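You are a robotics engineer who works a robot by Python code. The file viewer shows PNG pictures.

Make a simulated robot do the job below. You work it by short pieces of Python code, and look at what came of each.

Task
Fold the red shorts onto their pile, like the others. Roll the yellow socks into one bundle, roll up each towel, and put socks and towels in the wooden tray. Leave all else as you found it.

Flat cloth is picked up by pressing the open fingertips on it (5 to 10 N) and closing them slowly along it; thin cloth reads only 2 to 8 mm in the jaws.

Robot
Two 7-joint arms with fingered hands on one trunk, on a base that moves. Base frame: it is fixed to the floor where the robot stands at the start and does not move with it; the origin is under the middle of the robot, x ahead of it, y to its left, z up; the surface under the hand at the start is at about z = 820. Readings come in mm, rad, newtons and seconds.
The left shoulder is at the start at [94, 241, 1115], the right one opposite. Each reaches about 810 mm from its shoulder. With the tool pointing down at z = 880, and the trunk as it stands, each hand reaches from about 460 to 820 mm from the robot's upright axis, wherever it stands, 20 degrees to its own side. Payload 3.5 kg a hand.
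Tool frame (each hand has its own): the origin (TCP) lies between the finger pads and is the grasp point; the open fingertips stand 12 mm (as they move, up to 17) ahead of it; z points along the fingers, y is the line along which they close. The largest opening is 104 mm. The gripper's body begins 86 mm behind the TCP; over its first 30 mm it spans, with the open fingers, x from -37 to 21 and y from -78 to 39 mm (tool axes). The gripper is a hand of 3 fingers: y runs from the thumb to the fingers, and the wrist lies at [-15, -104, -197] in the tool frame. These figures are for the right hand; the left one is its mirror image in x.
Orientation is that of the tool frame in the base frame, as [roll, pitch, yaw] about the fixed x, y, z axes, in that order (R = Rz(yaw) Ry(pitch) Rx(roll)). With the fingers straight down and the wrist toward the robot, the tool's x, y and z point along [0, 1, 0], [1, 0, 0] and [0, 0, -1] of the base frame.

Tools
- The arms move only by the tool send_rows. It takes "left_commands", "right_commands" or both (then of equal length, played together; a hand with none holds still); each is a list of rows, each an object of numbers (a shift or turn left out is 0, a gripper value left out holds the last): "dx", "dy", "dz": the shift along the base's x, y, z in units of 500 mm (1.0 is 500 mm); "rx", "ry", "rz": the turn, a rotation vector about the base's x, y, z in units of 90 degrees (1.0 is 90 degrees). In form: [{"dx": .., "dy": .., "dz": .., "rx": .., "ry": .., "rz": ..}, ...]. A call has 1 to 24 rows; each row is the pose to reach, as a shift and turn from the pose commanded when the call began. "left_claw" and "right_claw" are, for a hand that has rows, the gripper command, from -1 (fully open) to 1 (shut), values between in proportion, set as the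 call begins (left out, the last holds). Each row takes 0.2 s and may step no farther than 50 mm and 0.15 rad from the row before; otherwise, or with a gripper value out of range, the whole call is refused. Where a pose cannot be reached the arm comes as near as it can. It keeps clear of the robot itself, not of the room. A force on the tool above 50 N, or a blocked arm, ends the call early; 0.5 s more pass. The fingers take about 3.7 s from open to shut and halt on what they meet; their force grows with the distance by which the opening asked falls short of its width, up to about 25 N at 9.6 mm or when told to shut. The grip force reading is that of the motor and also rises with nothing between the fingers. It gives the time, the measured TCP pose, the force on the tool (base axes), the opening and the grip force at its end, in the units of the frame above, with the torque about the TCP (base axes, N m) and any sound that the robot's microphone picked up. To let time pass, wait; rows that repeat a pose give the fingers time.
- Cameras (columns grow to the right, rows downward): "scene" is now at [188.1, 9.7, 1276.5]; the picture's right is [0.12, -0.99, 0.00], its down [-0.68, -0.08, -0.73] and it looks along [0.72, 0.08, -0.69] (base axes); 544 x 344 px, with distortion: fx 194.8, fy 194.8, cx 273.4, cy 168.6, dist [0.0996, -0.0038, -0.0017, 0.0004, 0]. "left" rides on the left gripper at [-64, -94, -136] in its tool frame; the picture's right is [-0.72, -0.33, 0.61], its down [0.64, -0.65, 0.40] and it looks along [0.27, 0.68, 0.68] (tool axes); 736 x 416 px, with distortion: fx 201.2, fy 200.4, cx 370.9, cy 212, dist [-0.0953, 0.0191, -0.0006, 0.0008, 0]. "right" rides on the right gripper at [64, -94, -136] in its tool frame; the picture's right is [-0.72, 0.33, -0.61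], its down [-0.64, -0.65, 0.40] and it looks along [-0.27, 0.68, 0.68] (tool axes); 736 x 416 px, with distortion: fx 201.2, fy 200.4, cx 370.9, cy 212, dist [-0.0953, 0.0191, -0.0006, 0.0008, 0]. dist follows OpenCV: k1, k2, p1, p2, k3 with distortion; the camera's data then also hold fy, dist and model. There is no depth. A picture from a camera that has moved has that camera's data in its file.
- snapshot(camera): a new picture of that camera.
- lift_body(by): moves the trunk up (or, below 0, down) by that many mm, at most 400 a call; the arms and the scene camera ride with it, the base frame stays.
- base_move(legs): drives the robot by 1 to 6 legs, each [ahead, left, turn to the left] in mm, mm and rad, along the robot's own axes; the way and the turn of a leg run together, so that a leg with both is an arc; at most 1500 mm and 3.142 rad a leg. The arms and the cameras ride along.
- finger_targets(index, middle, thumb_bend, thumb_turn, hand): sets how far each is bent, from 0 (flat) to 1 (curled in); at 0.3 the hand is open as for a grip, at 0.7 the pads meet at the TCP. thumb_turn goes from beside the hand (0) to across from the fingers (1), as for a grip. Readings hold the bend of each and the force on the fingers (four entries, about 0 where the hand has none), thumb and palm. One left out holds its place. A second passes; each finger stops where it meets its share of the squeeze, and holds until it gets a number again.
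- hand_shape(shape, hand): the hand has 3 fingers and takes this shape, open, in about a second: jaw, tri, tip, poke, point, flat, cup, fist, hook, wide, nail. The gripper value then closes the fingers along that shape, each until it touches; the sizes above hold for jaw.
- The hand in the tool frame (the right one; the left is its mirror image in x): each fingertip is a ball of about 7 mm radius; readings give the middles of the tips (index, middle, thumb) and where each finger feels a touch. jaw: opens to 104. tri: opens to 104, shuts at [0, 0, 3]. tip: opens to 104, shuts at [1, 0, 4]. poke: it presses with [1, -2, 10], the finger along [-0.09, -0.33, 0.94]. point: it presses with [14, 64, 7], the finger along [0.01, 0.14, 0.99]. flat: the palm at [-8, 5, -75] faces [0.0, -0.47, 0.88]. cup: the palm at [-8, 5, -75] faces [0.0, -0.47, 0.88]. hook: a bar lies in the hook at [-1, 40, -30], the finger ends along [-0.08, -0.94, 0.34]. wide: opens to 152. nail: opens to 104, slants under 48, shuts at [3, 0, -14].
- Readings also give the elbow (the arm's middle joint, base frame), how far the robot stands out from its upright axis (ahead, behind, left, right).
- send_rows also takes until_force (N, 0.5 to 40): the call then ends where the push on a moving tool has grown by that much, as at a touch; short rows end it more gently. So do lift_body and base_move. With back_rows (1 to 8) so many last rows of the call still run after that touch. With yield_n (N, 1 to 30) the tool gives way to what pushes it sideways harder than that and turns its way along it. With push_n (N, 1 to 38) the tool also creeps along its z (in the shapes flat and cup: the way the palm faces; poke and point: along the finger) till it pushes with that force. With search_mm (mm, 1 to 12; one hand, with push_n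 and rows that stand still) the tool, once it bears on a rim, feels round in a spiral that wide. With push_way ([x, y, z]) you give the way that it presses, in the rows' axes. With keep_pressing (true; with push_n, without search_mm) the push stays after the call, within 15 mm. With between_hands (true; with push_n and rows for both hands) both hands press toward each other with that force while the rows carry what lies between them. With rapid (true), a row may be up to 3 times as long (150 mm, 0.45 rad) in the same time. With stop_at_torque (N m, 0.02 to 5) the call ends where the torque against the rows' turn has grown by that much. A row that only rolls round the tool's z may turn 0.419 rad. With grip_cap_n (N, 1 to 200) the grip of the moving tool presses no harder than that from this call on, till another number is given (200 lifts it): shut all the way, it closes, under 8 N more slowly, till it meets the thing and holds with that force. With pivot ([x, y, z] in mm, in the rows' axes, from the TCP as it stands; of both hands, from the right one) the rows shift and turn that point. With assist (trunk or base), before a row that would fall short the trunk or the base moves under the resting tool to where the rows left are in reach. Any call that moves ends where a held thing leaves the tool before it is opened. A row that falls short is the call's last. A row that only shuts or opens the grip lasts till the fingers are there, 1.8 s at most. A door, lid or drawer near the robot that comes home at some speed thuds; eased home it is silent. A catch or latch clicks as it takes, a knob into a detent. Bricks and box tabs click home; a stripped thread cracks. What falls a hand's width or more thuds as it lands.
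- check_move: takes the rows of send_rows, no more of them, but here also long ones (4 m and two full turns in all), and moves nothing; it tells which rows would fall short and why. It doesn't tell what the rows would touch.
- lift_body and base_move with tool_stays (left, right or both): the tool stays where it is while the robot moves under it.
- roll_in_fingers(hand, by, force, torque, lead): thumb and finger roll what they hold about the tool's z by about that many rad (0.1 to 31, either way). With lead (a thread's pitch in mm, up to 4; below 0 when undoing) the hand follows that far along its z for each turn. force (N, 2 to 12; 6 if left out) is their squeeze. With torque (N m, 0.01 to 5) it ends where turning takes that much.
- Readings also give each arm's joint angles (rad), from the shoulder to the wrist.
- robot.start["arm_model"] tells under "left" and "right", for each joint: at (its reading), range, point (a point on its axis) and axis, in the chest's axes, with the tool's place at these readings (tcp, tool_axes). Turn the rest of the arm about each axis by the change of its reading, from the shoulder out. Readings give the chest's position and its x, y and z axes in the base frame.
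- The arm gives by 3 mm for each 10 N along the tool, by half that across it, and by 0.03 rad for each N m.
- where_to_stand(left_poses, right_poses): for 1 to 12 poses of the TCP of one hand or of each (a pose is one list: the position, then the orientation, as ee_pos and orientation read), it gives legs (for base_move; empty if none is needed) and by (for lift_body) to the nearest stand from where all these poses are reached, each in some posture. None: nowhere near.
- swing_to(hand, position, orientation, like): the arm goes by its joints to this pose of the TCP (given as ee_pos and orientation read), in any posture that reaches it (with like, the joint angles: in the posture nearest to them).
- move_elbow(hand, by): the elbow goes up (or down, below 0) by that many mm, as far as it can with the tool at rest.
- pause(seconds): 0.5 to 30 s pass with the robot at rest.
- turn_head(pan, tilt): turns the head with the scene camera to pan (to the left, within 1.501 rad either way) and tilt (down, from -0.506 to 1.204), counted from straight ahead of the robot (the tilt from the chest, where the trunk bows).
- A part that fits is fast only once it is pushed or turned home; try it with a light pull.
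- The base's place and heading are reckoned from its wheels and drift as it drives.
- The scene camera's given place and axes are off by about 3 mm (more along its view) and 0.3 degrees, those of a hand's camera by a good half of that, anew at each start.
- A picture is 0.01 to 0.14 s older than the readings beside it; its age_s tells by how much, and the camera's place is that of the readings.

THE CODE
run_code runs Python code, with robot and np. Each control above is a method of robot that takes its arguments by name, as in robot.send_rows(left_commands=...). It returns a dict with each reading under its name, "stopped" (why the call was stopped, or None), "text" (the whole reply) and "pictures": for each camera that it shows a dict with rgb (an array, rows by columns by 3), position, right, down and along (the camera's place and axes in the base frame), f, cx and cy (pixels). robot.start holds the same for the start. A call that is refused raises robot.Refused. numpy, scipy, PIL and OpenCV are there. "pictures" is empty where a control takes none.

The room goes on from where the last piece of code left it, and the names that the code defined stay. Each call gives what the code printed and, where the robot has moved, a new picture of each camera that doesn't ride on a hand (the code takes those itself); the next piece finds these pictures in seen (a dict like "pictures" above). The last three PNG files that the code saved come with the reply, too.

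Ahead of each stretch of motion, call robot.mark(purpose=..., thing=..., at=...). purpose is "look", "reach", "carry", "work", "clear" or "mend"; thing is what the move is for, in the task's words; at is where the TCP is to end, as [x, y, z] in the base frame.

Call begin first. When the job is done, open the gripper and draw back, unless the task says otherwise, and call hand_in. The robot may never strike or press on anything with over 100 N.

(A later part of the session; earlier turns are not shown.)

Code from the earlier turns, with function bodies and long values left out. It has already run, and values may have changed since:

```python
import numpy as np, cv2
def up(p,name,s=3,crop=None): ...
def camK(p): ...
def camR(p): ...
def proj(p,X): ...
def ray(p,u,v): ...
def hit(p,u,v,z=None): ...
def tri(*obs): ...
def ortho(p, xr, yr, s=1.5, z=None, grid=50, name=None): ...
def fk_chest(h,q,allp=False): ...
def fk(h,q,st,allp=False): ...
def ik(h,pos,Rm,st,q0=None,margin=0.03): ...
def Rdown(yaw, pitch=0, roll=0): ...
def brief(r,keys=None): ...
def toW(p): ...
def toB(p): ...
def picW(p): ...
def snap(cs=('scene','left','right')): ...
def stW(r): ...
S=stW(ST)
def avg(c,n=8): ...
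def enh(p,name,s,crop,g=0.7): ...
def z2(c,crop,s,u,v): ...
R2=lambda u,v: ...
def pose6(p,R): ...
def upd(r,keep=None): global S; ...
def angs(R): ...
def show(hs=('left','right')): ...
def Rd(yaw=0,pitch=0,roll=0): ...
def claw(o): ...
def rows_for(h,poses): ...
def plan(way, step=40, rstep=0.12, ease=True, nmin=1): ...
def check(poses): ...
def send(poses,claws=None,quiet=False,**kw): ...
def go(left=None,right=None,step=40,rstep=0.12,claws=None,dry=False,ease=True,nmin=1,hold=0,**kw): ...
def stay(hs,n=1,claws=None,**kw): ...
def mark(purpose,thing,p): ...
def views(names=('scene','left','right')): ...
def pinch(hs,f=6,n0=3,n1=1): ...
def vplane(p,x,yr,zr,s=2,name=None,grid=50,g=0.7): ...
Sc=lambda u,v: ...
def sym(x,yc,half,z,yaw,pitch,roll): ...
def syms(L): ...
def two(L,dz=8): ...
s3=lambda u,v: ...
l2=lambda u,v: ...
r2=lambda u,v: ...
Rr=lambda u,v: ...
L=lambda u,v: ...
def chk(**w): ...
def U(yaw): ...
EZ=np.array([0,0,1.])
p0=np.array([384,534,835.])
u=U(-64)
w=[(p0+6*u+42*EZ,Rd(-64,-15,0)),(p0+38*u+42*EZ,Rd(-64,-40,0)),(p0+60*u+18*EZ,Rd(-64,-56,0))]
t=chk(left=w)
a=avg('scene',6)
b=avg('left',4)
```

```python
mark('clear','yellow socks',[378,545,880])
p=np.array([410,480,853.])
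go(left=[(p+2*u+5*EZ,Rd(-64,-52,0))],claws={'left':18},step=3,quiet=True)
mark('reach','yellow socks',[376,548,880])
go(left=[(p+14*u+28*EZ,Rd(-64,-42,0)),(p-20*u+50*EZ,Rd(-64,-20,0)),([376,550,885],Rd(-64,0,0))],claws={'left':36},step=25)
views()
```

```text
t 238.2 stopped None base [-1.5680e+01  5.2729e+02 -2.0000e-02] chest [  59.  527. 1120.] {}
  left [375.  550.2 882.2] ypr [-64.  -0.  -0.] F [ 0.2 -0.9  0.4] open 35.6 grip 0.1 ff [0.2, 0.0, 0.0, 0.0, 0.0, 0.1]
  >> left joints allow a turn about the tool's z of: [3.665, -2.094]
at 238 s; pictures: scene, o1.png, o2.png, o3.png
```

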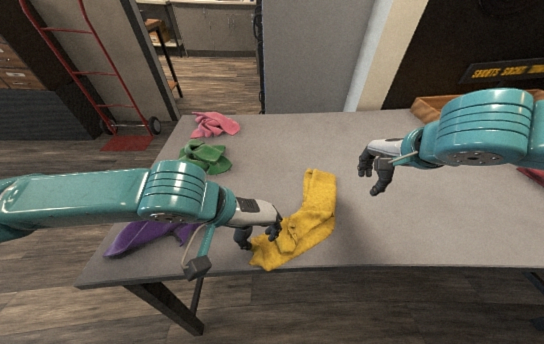

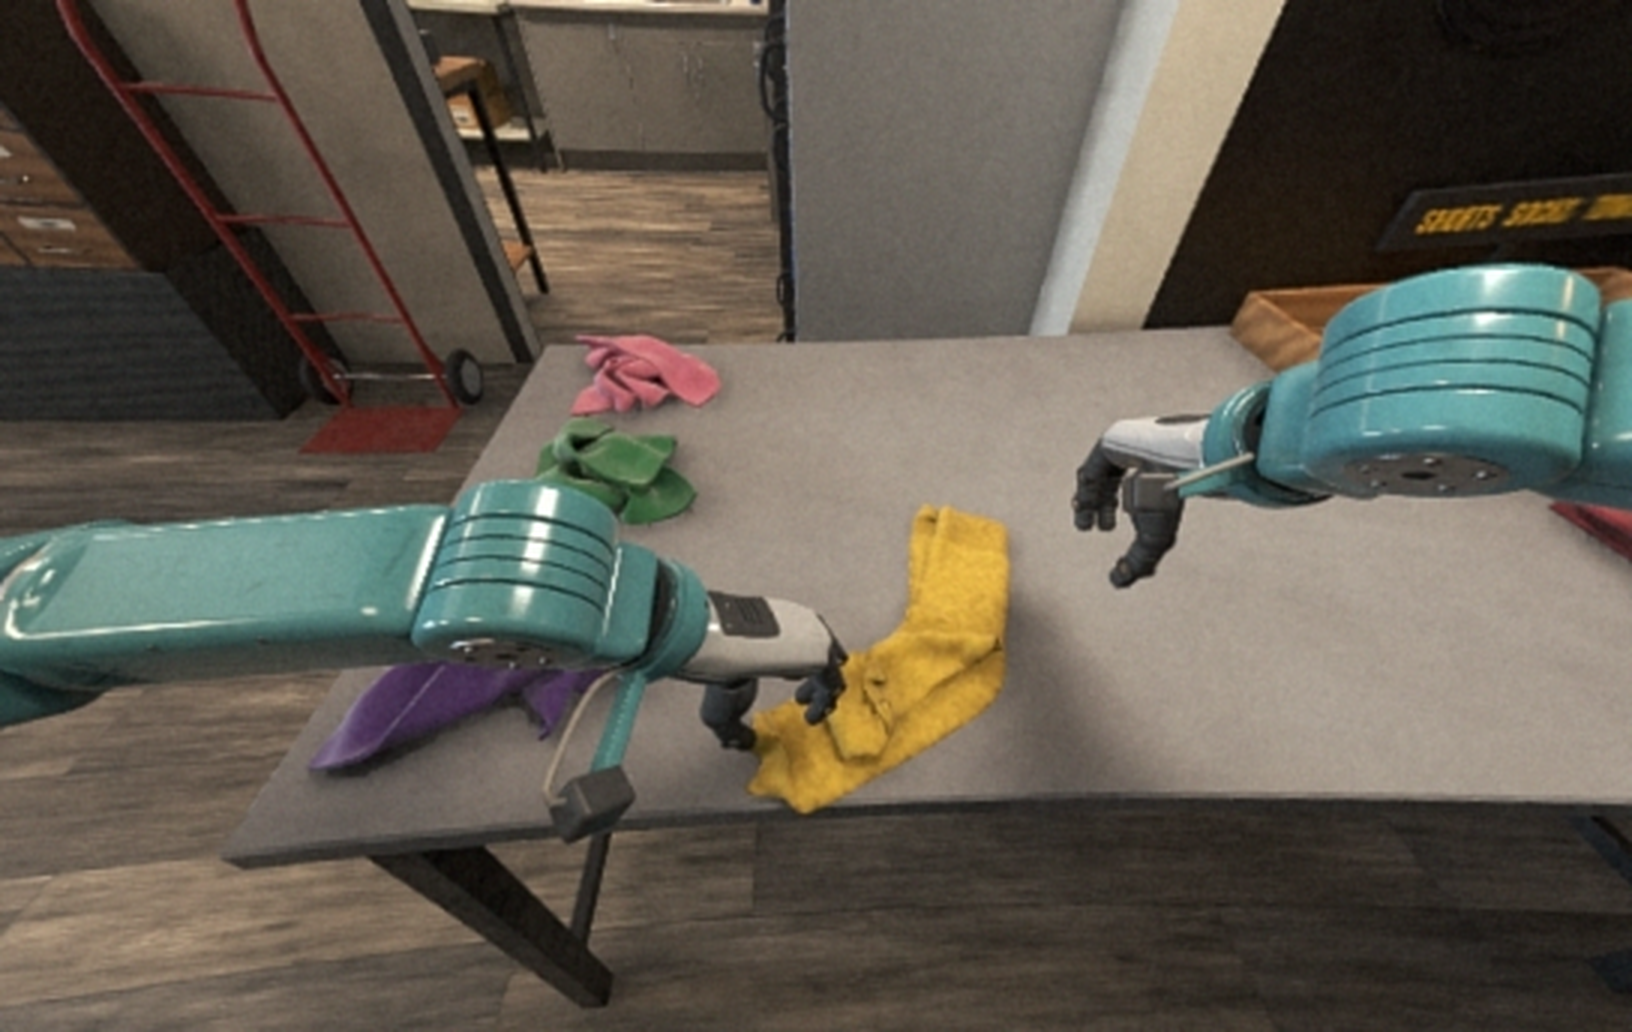

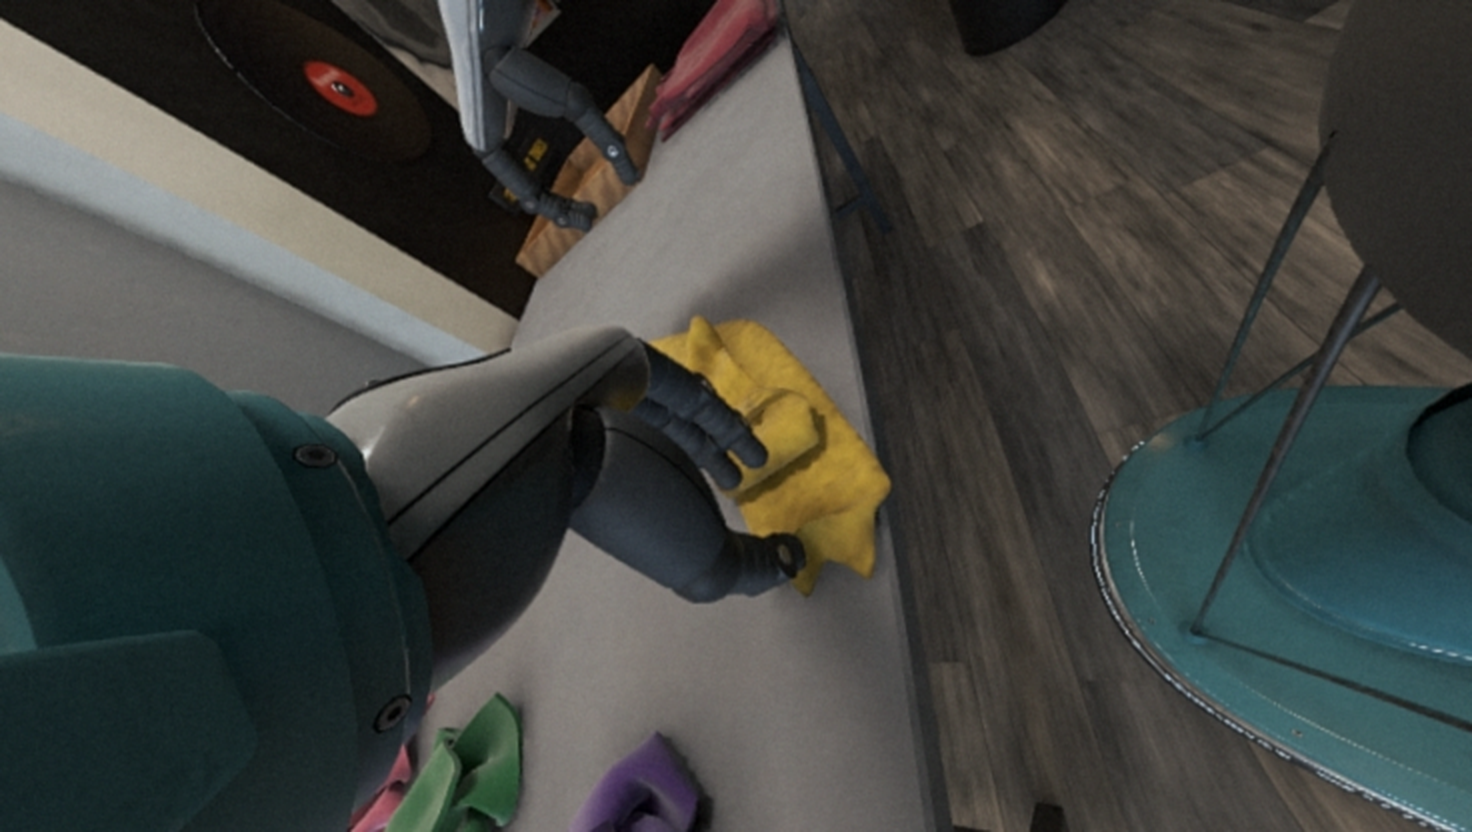

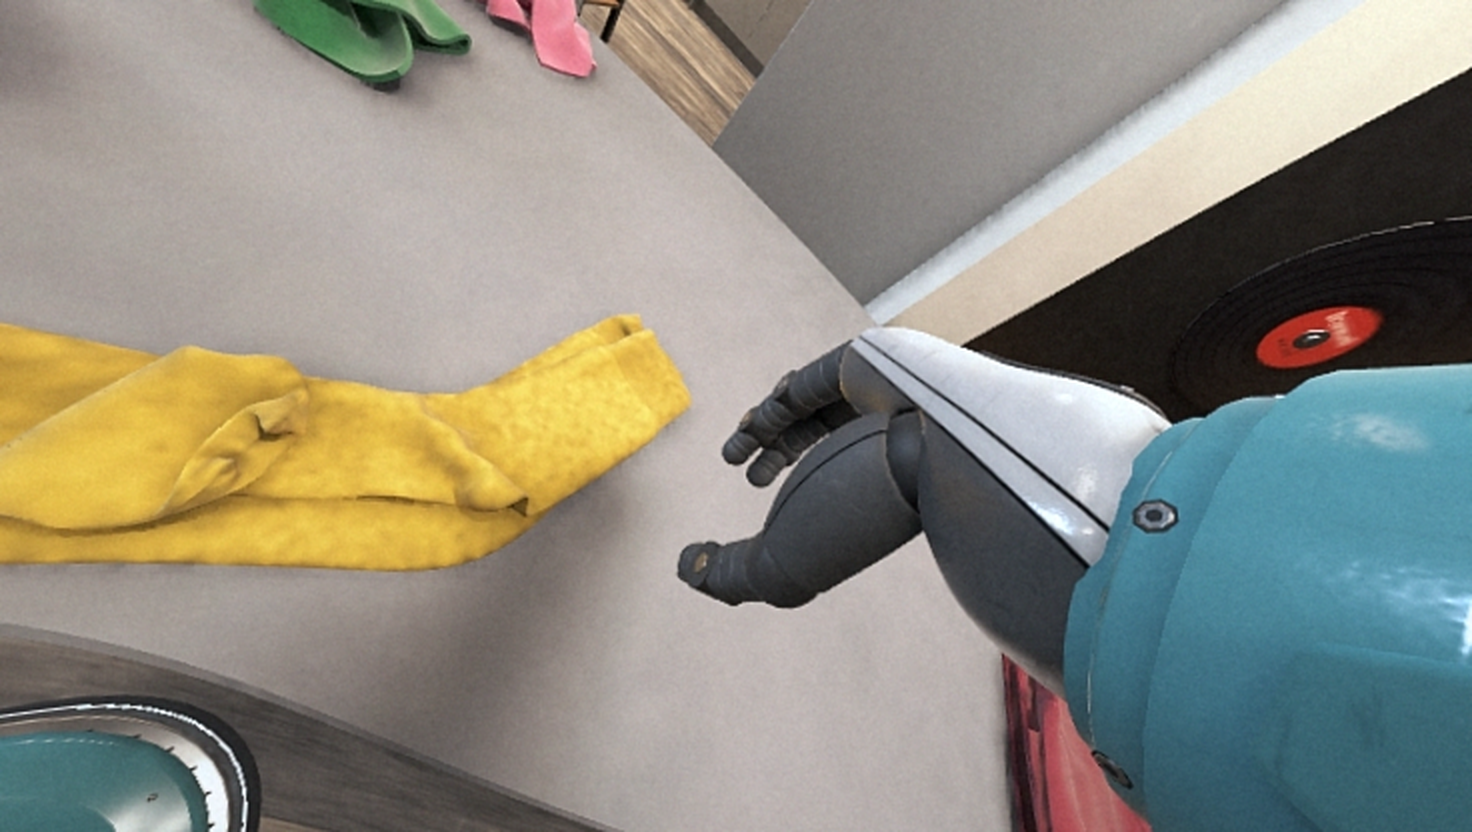

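```python
ortho(avg('scene',4),(320,560),(340,620),3.5,z=828,grid=20,name='o1.png')
ortho(avg('left',4),(320,560),(340,620),3.5,z=828,grid=20,name='o2.png')
ortho(avg('right',3),(320,560),(340,620),3.5,z=828,grid=20,name='o3.png')
```

```text
scene noise 2.4491831252849976
left noise 11.034917825041806
right noise 2.6194040900222966
at 238 s; pictures: o1.png, o2.png, o3.png
```

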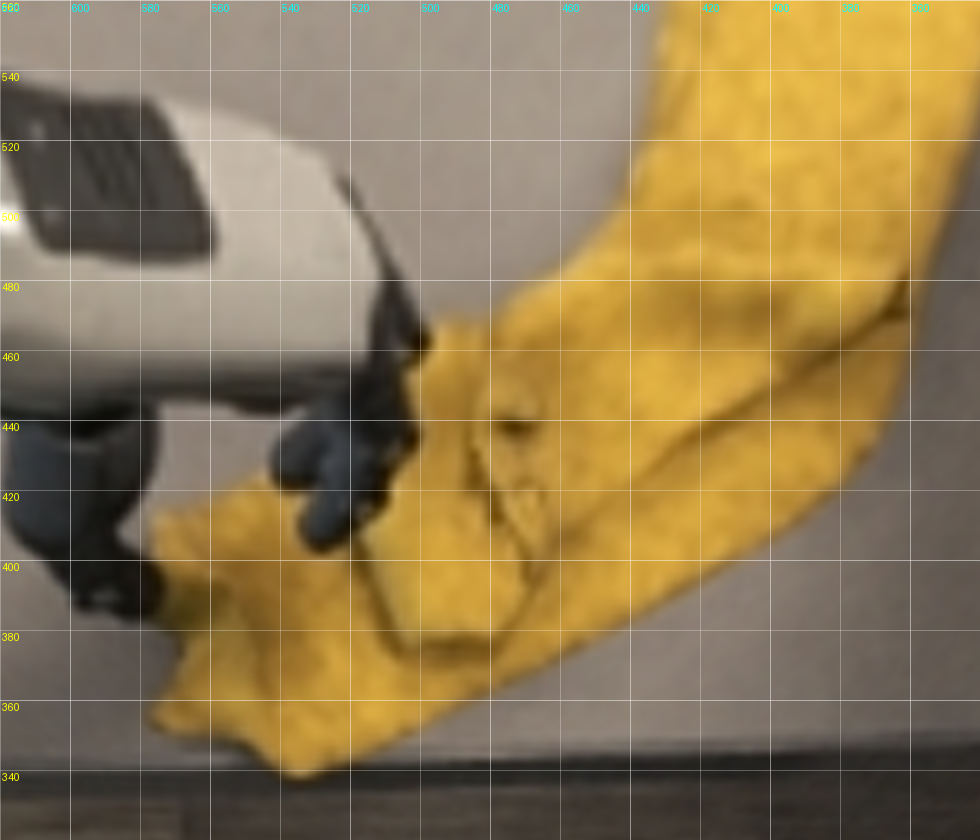

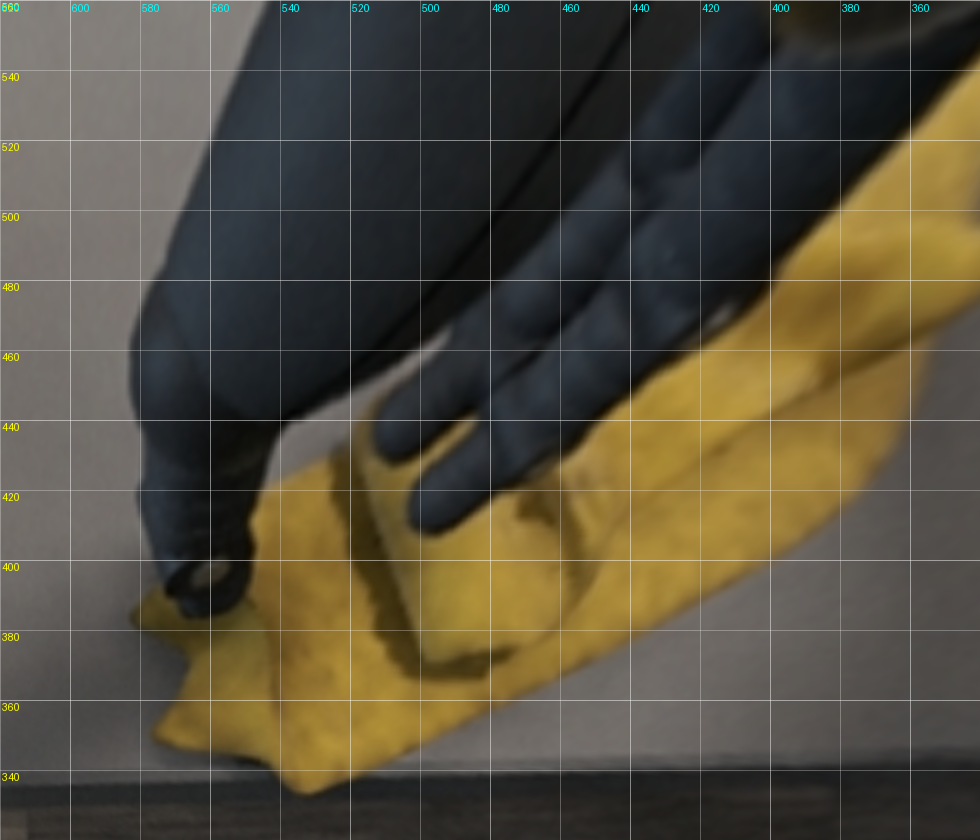

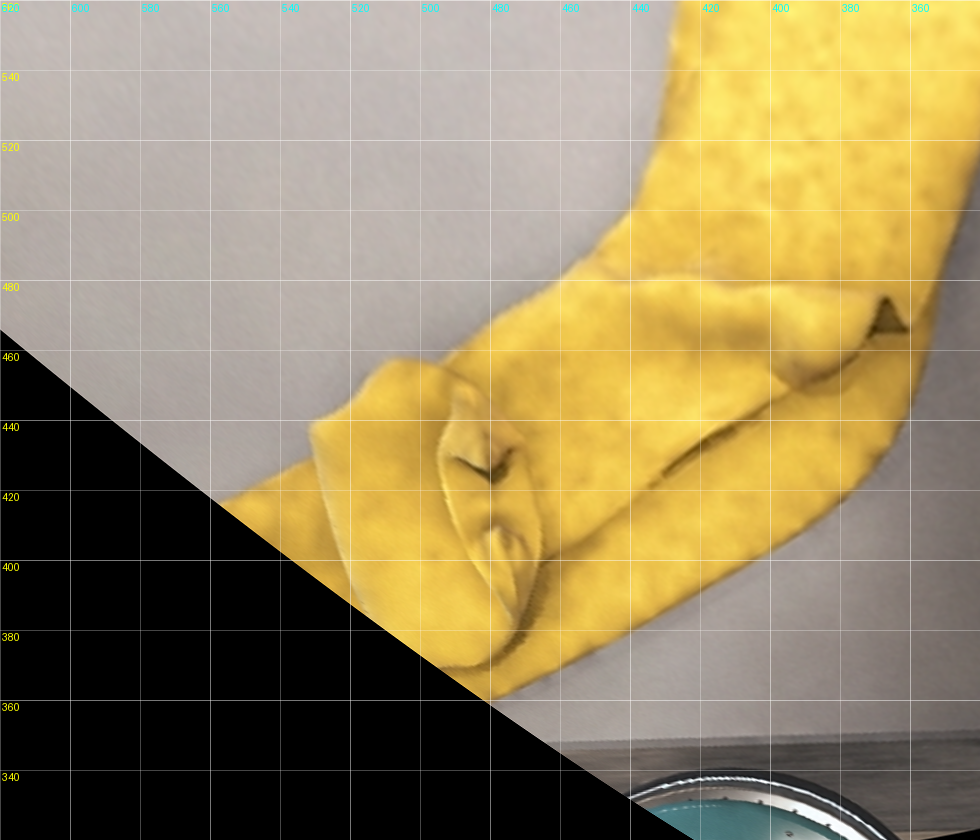

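```python
mark('reach','yellow socks',[378,549,834])
go(left=[([378,549,850],Rd(-64,0,0))],step=25,quiet=True)
go(left=[([378,549,826],None)],step=5,ease=False,until_force=4,quiet=True)
mark('work','yellow socks',[378,549,834])
pinch(['left'],f=7)
p0=S['left_p'].copy()
w=[(p0+8*u+40*EZ,Rd(-64,-10,0)),(p0+38*u+48*EZ,Rd(-64,-28,0))]
go(left=w,step=15)
views()
```

```text
t 244.2 stopped None base [-1.3610e+01  5.2825e+02 -2.0000e-02] chest [  59.  527. 1121.] {}
  left [377.2 548.4 833.2] ypr [-64.   0.   0.] F [0.4 0.3 6.4] open 0.0 grip 25.1 ff [0.1, 0.0, 0.0, 0.0, 0.0, 0.0]
  >> left joints allow a turn about the tool's z of: [3.665, -2.094]
t 246.0 stopped None base [-1.3510e+01  5.2826e+02 -2.0000e-02] chest [  59.  527. 1121.] {}
  left [394.1 514.  878.8] ypr [-64. -28.   0.] F [0.1 0.8 1.6] open 0.0 grip 25.4 ff [0.0, 0.0, 0.1, 0.0, 0.0, 0.0]
  >> left joints allow a turn about the tool's z of: [1.745, -1.92]
at 246 s; pictures: scene, o1.png, o2.png, o3.png
```

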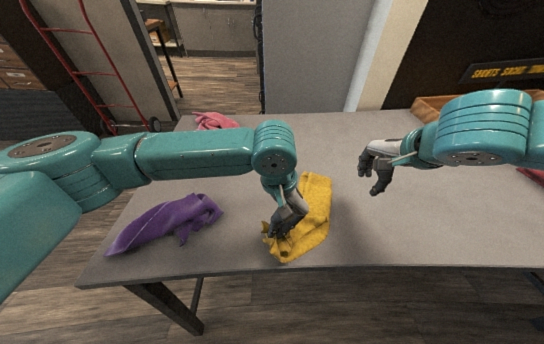

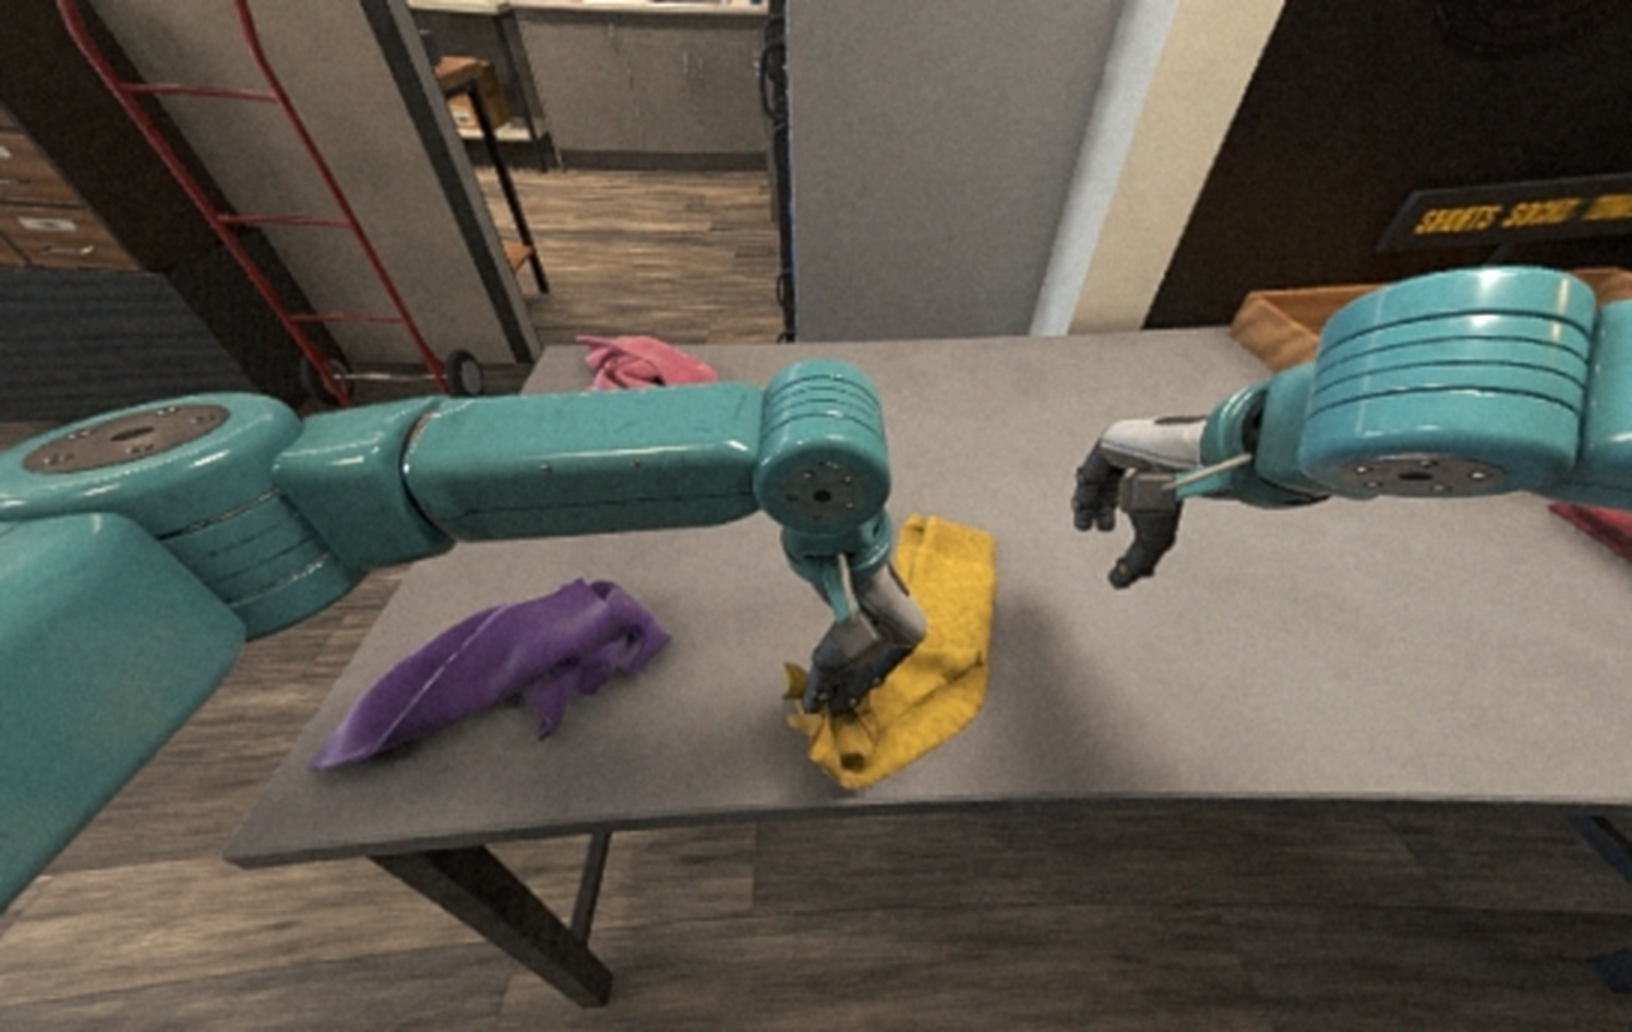

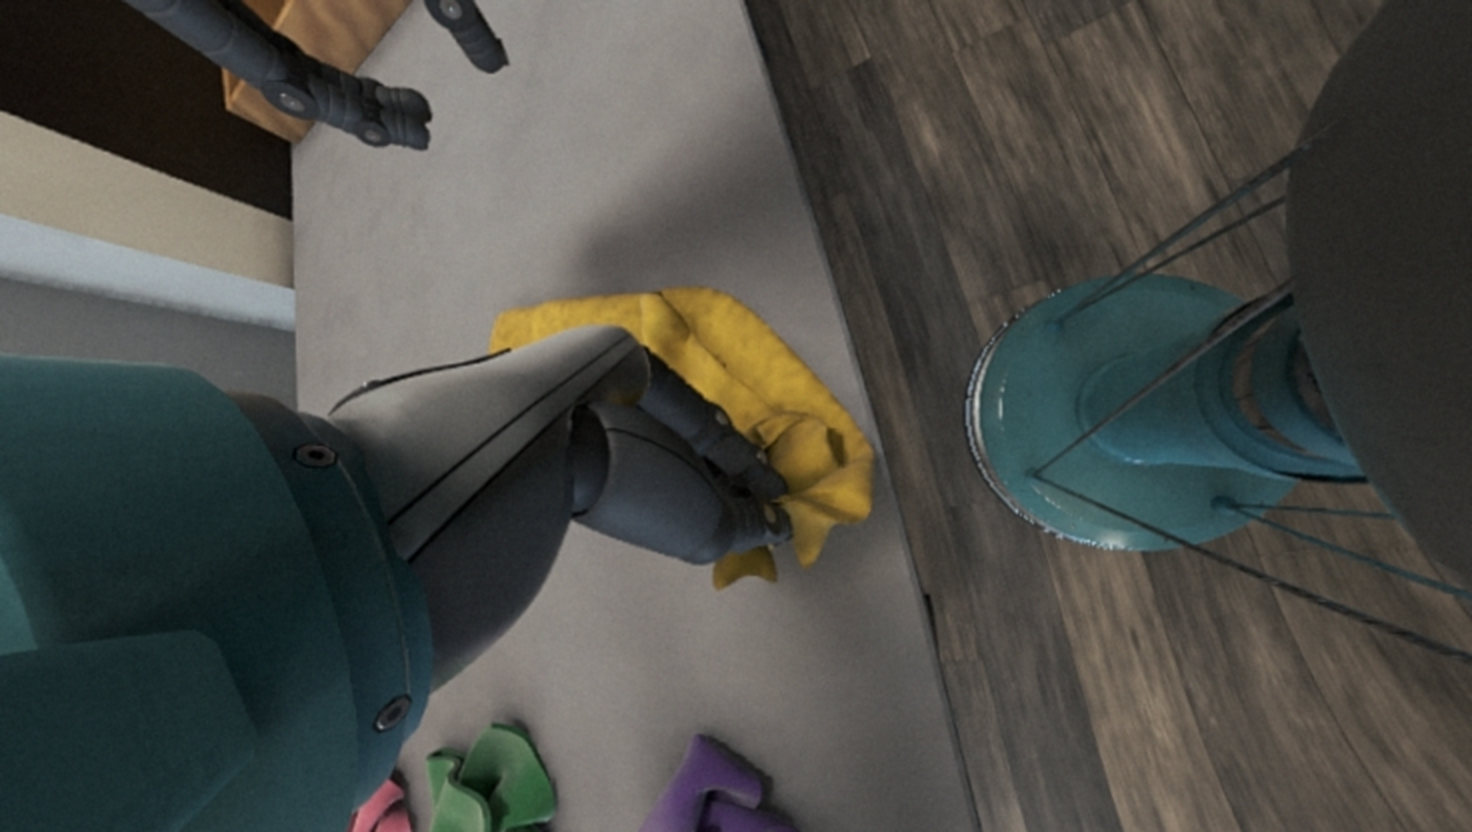

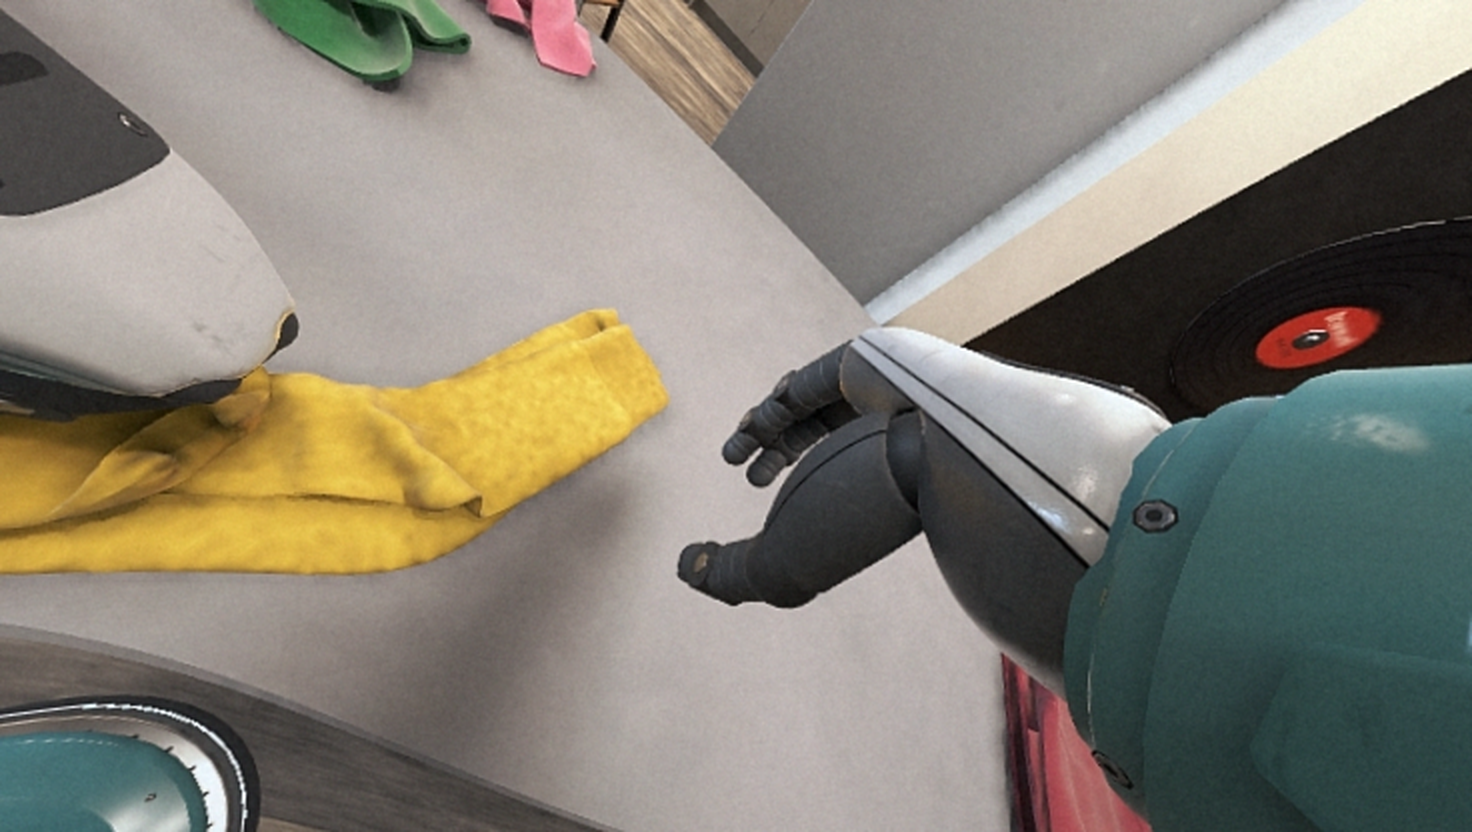

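```python
p0=np.array([378,549,833.])
w=[(p0+66*u+42*EZ,Rd(-64,-42,0)),(p0+86*u+23*EZ,Rd(-64,-52,0))]
mark('work','yellow socks',w[-1][0])
go(left=w,step=15)
views()
a=avg('scene',6); enh(a,'o1.png',10,(235,195,345,280),0.8)
```

```text
t 247.3 stopped None base [-1.3510e+01  5.2826e+02 -2.0000e-02] chest [  59.  527. 1121.] {}
  left [415.5 471.8 853.9] ypr [-64. -52.   0.] F [-1.   1.1  2.4] open 0.0 grip 25.3 ff [0.0, 0.0, 0.0, 0.0, 0.1, 0.0]
  >> left joints allow a turn about the tool's z of: [0.524, -0.873]
scene noise 2.452298506611947
at 247 s; pictures: scene, o2.png, o3.png, o1.png
```

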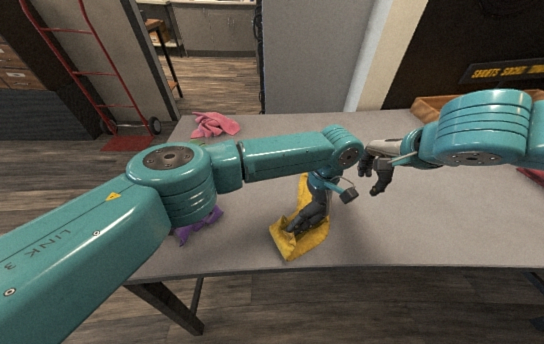

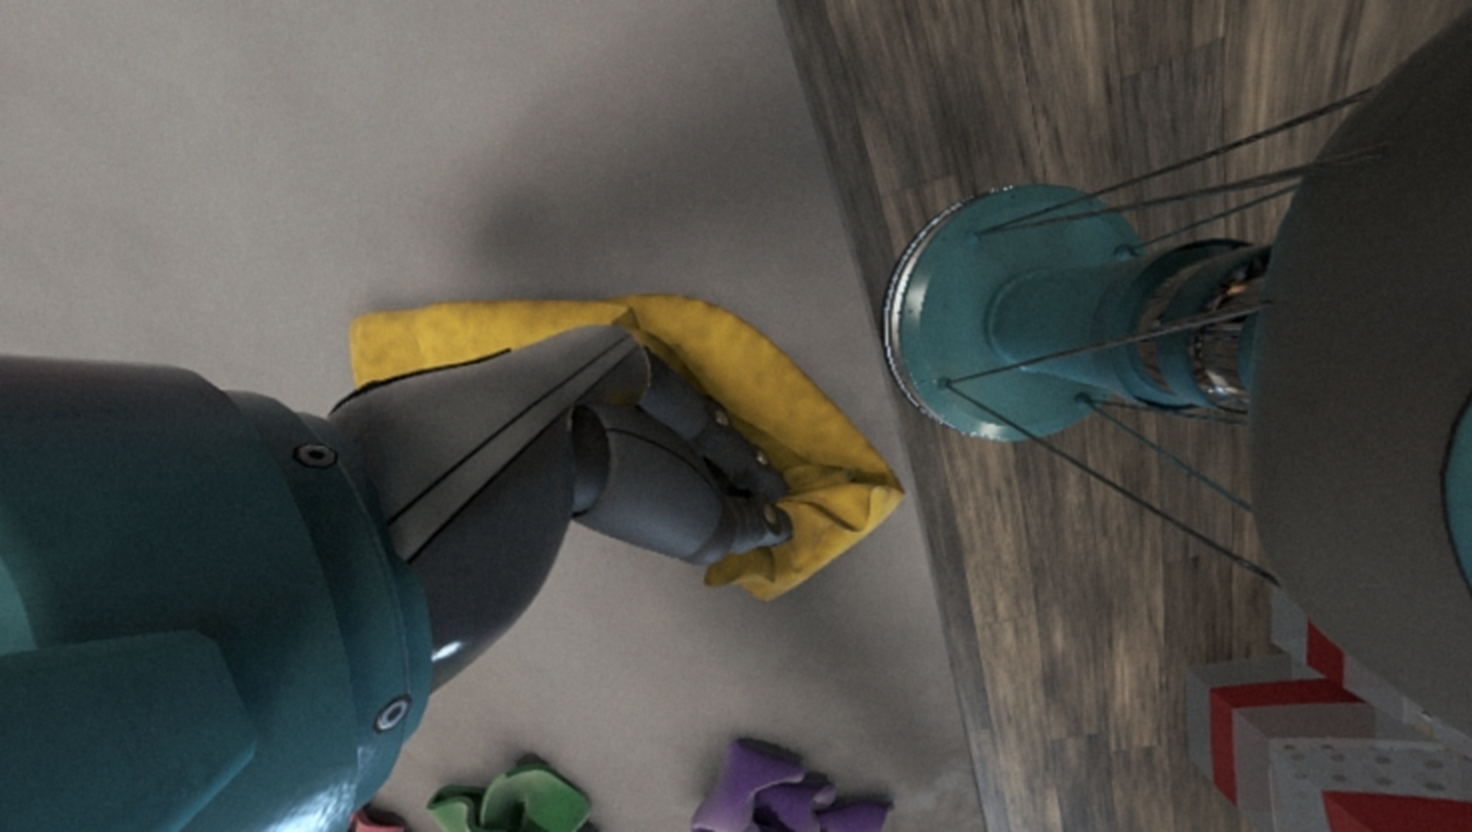

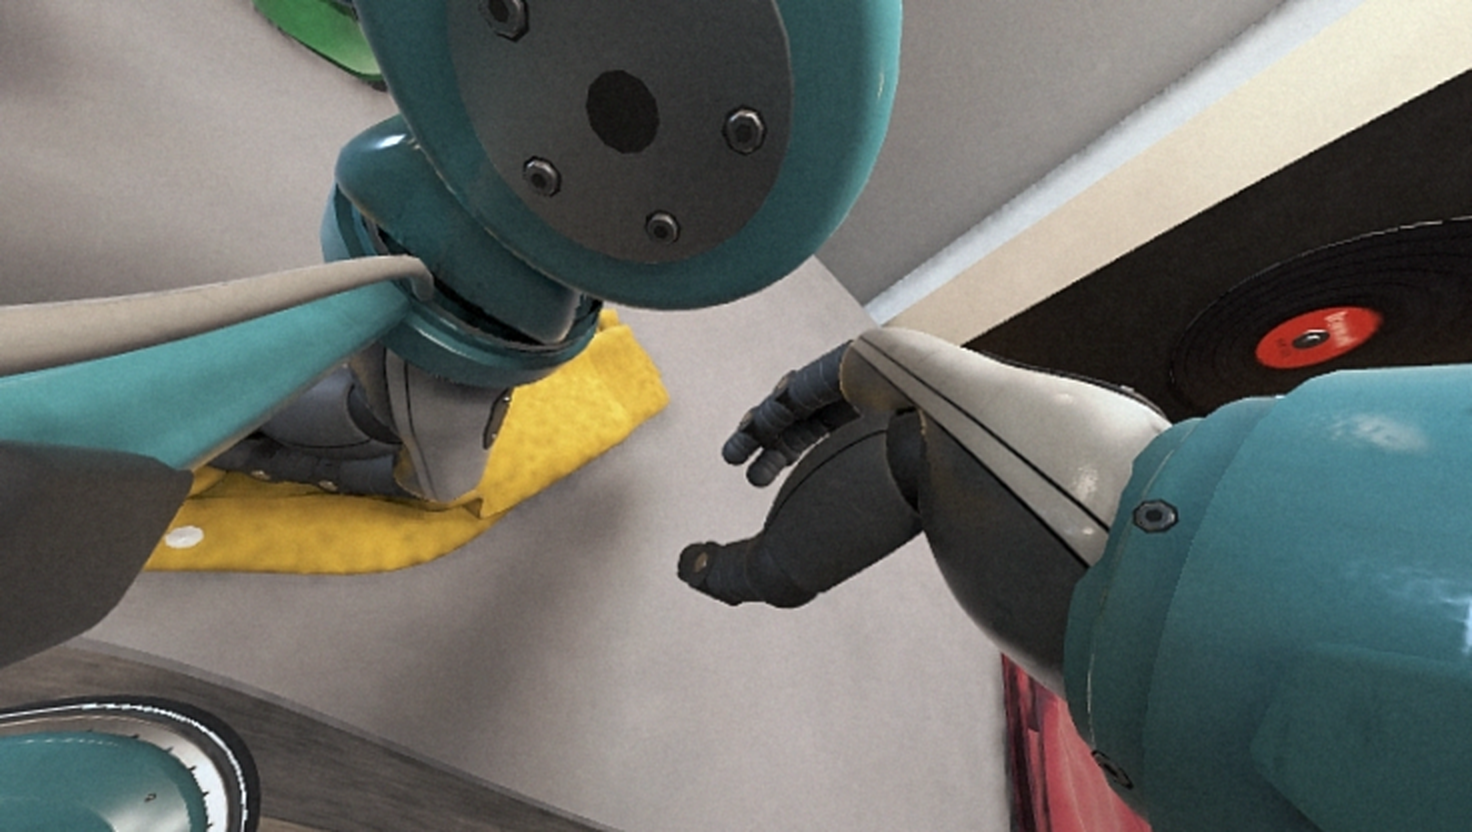

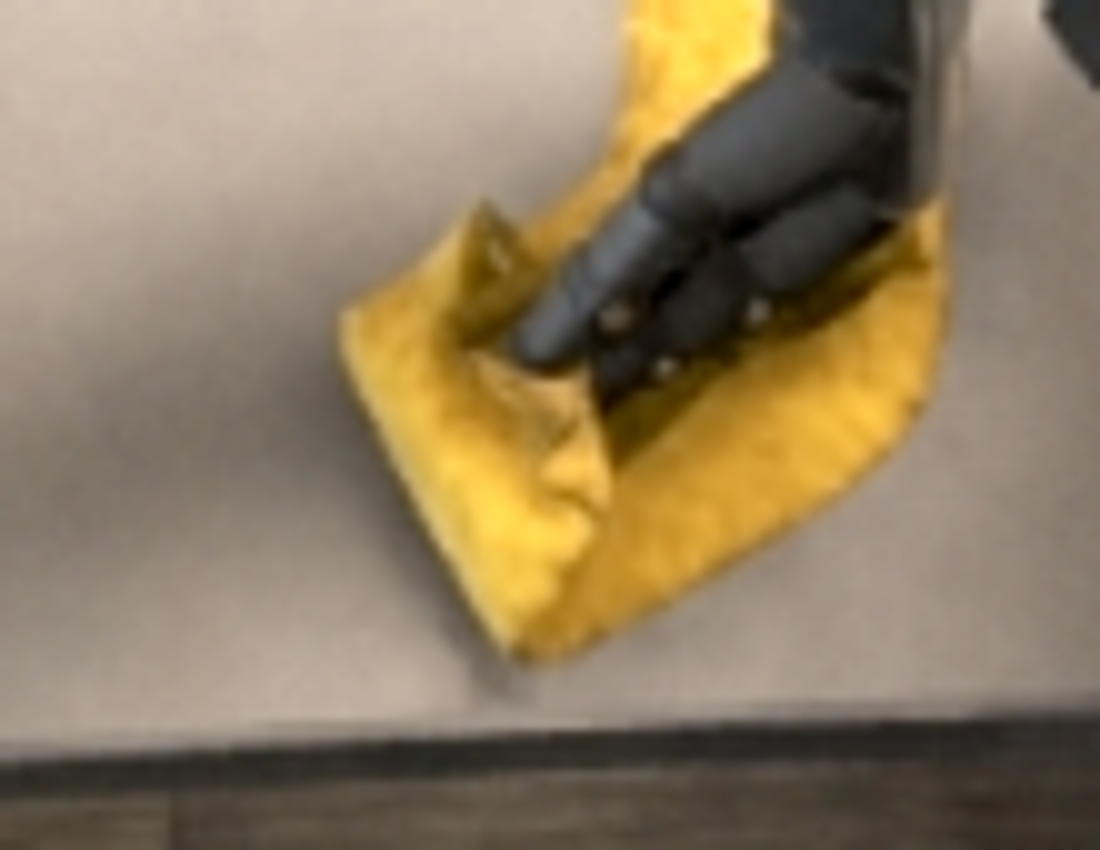

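```python
mark('clear','yellow socks',[400,500,890])
p=S['left_p'].copy()+[0,0,2]
go(left=[(p+2*u+5*EZ,Rd(-64,-50,0))],claws={'left':18},step=3,quiet=True)
mark('reach','yellow socks',[398,505,890])
go(left=[(p+14*u+28*EZ,Rd(-64,-40,0)),(p-10*u+48*EZ,Rd(-64,-15,0)),([394,512,895],Rd(-64,15,0))],right=[([500,260,950],None),([520,230,950],None),([530,215,950],None)],claws={'left':62},step=25)
views()
```

```text
t 250.8 stopped None base [-1.3510e+01  5.2826e+02 -2.0000e-02] chest [  59.  527. 1122.] {}
  left [394.1 512.2 892.4] ypr [-64.  15.  -0.] F [ 1.1 -0.5  0. ] open 59.8 grip 0.1 ff [0.0, 0.0, 0.0, 0.0, 0.0, 0.1]
  right [529.7 215.1 950.1] ypr [-0. -0.  0.] F [-0.5  0.3  0.3] open 41.1 grip 0.0 ff [0.0, 0.2, 0.0, 0.1, 0.0, 0.1]
  >> left joints allow a turn about the tool's z of: [3.665, -1.222]
  >> right joints allow a turn about the tool's z of: [2.618, -3.142]
at 251 s; pictures: scene, o1.png, o2.png, o3.png
```

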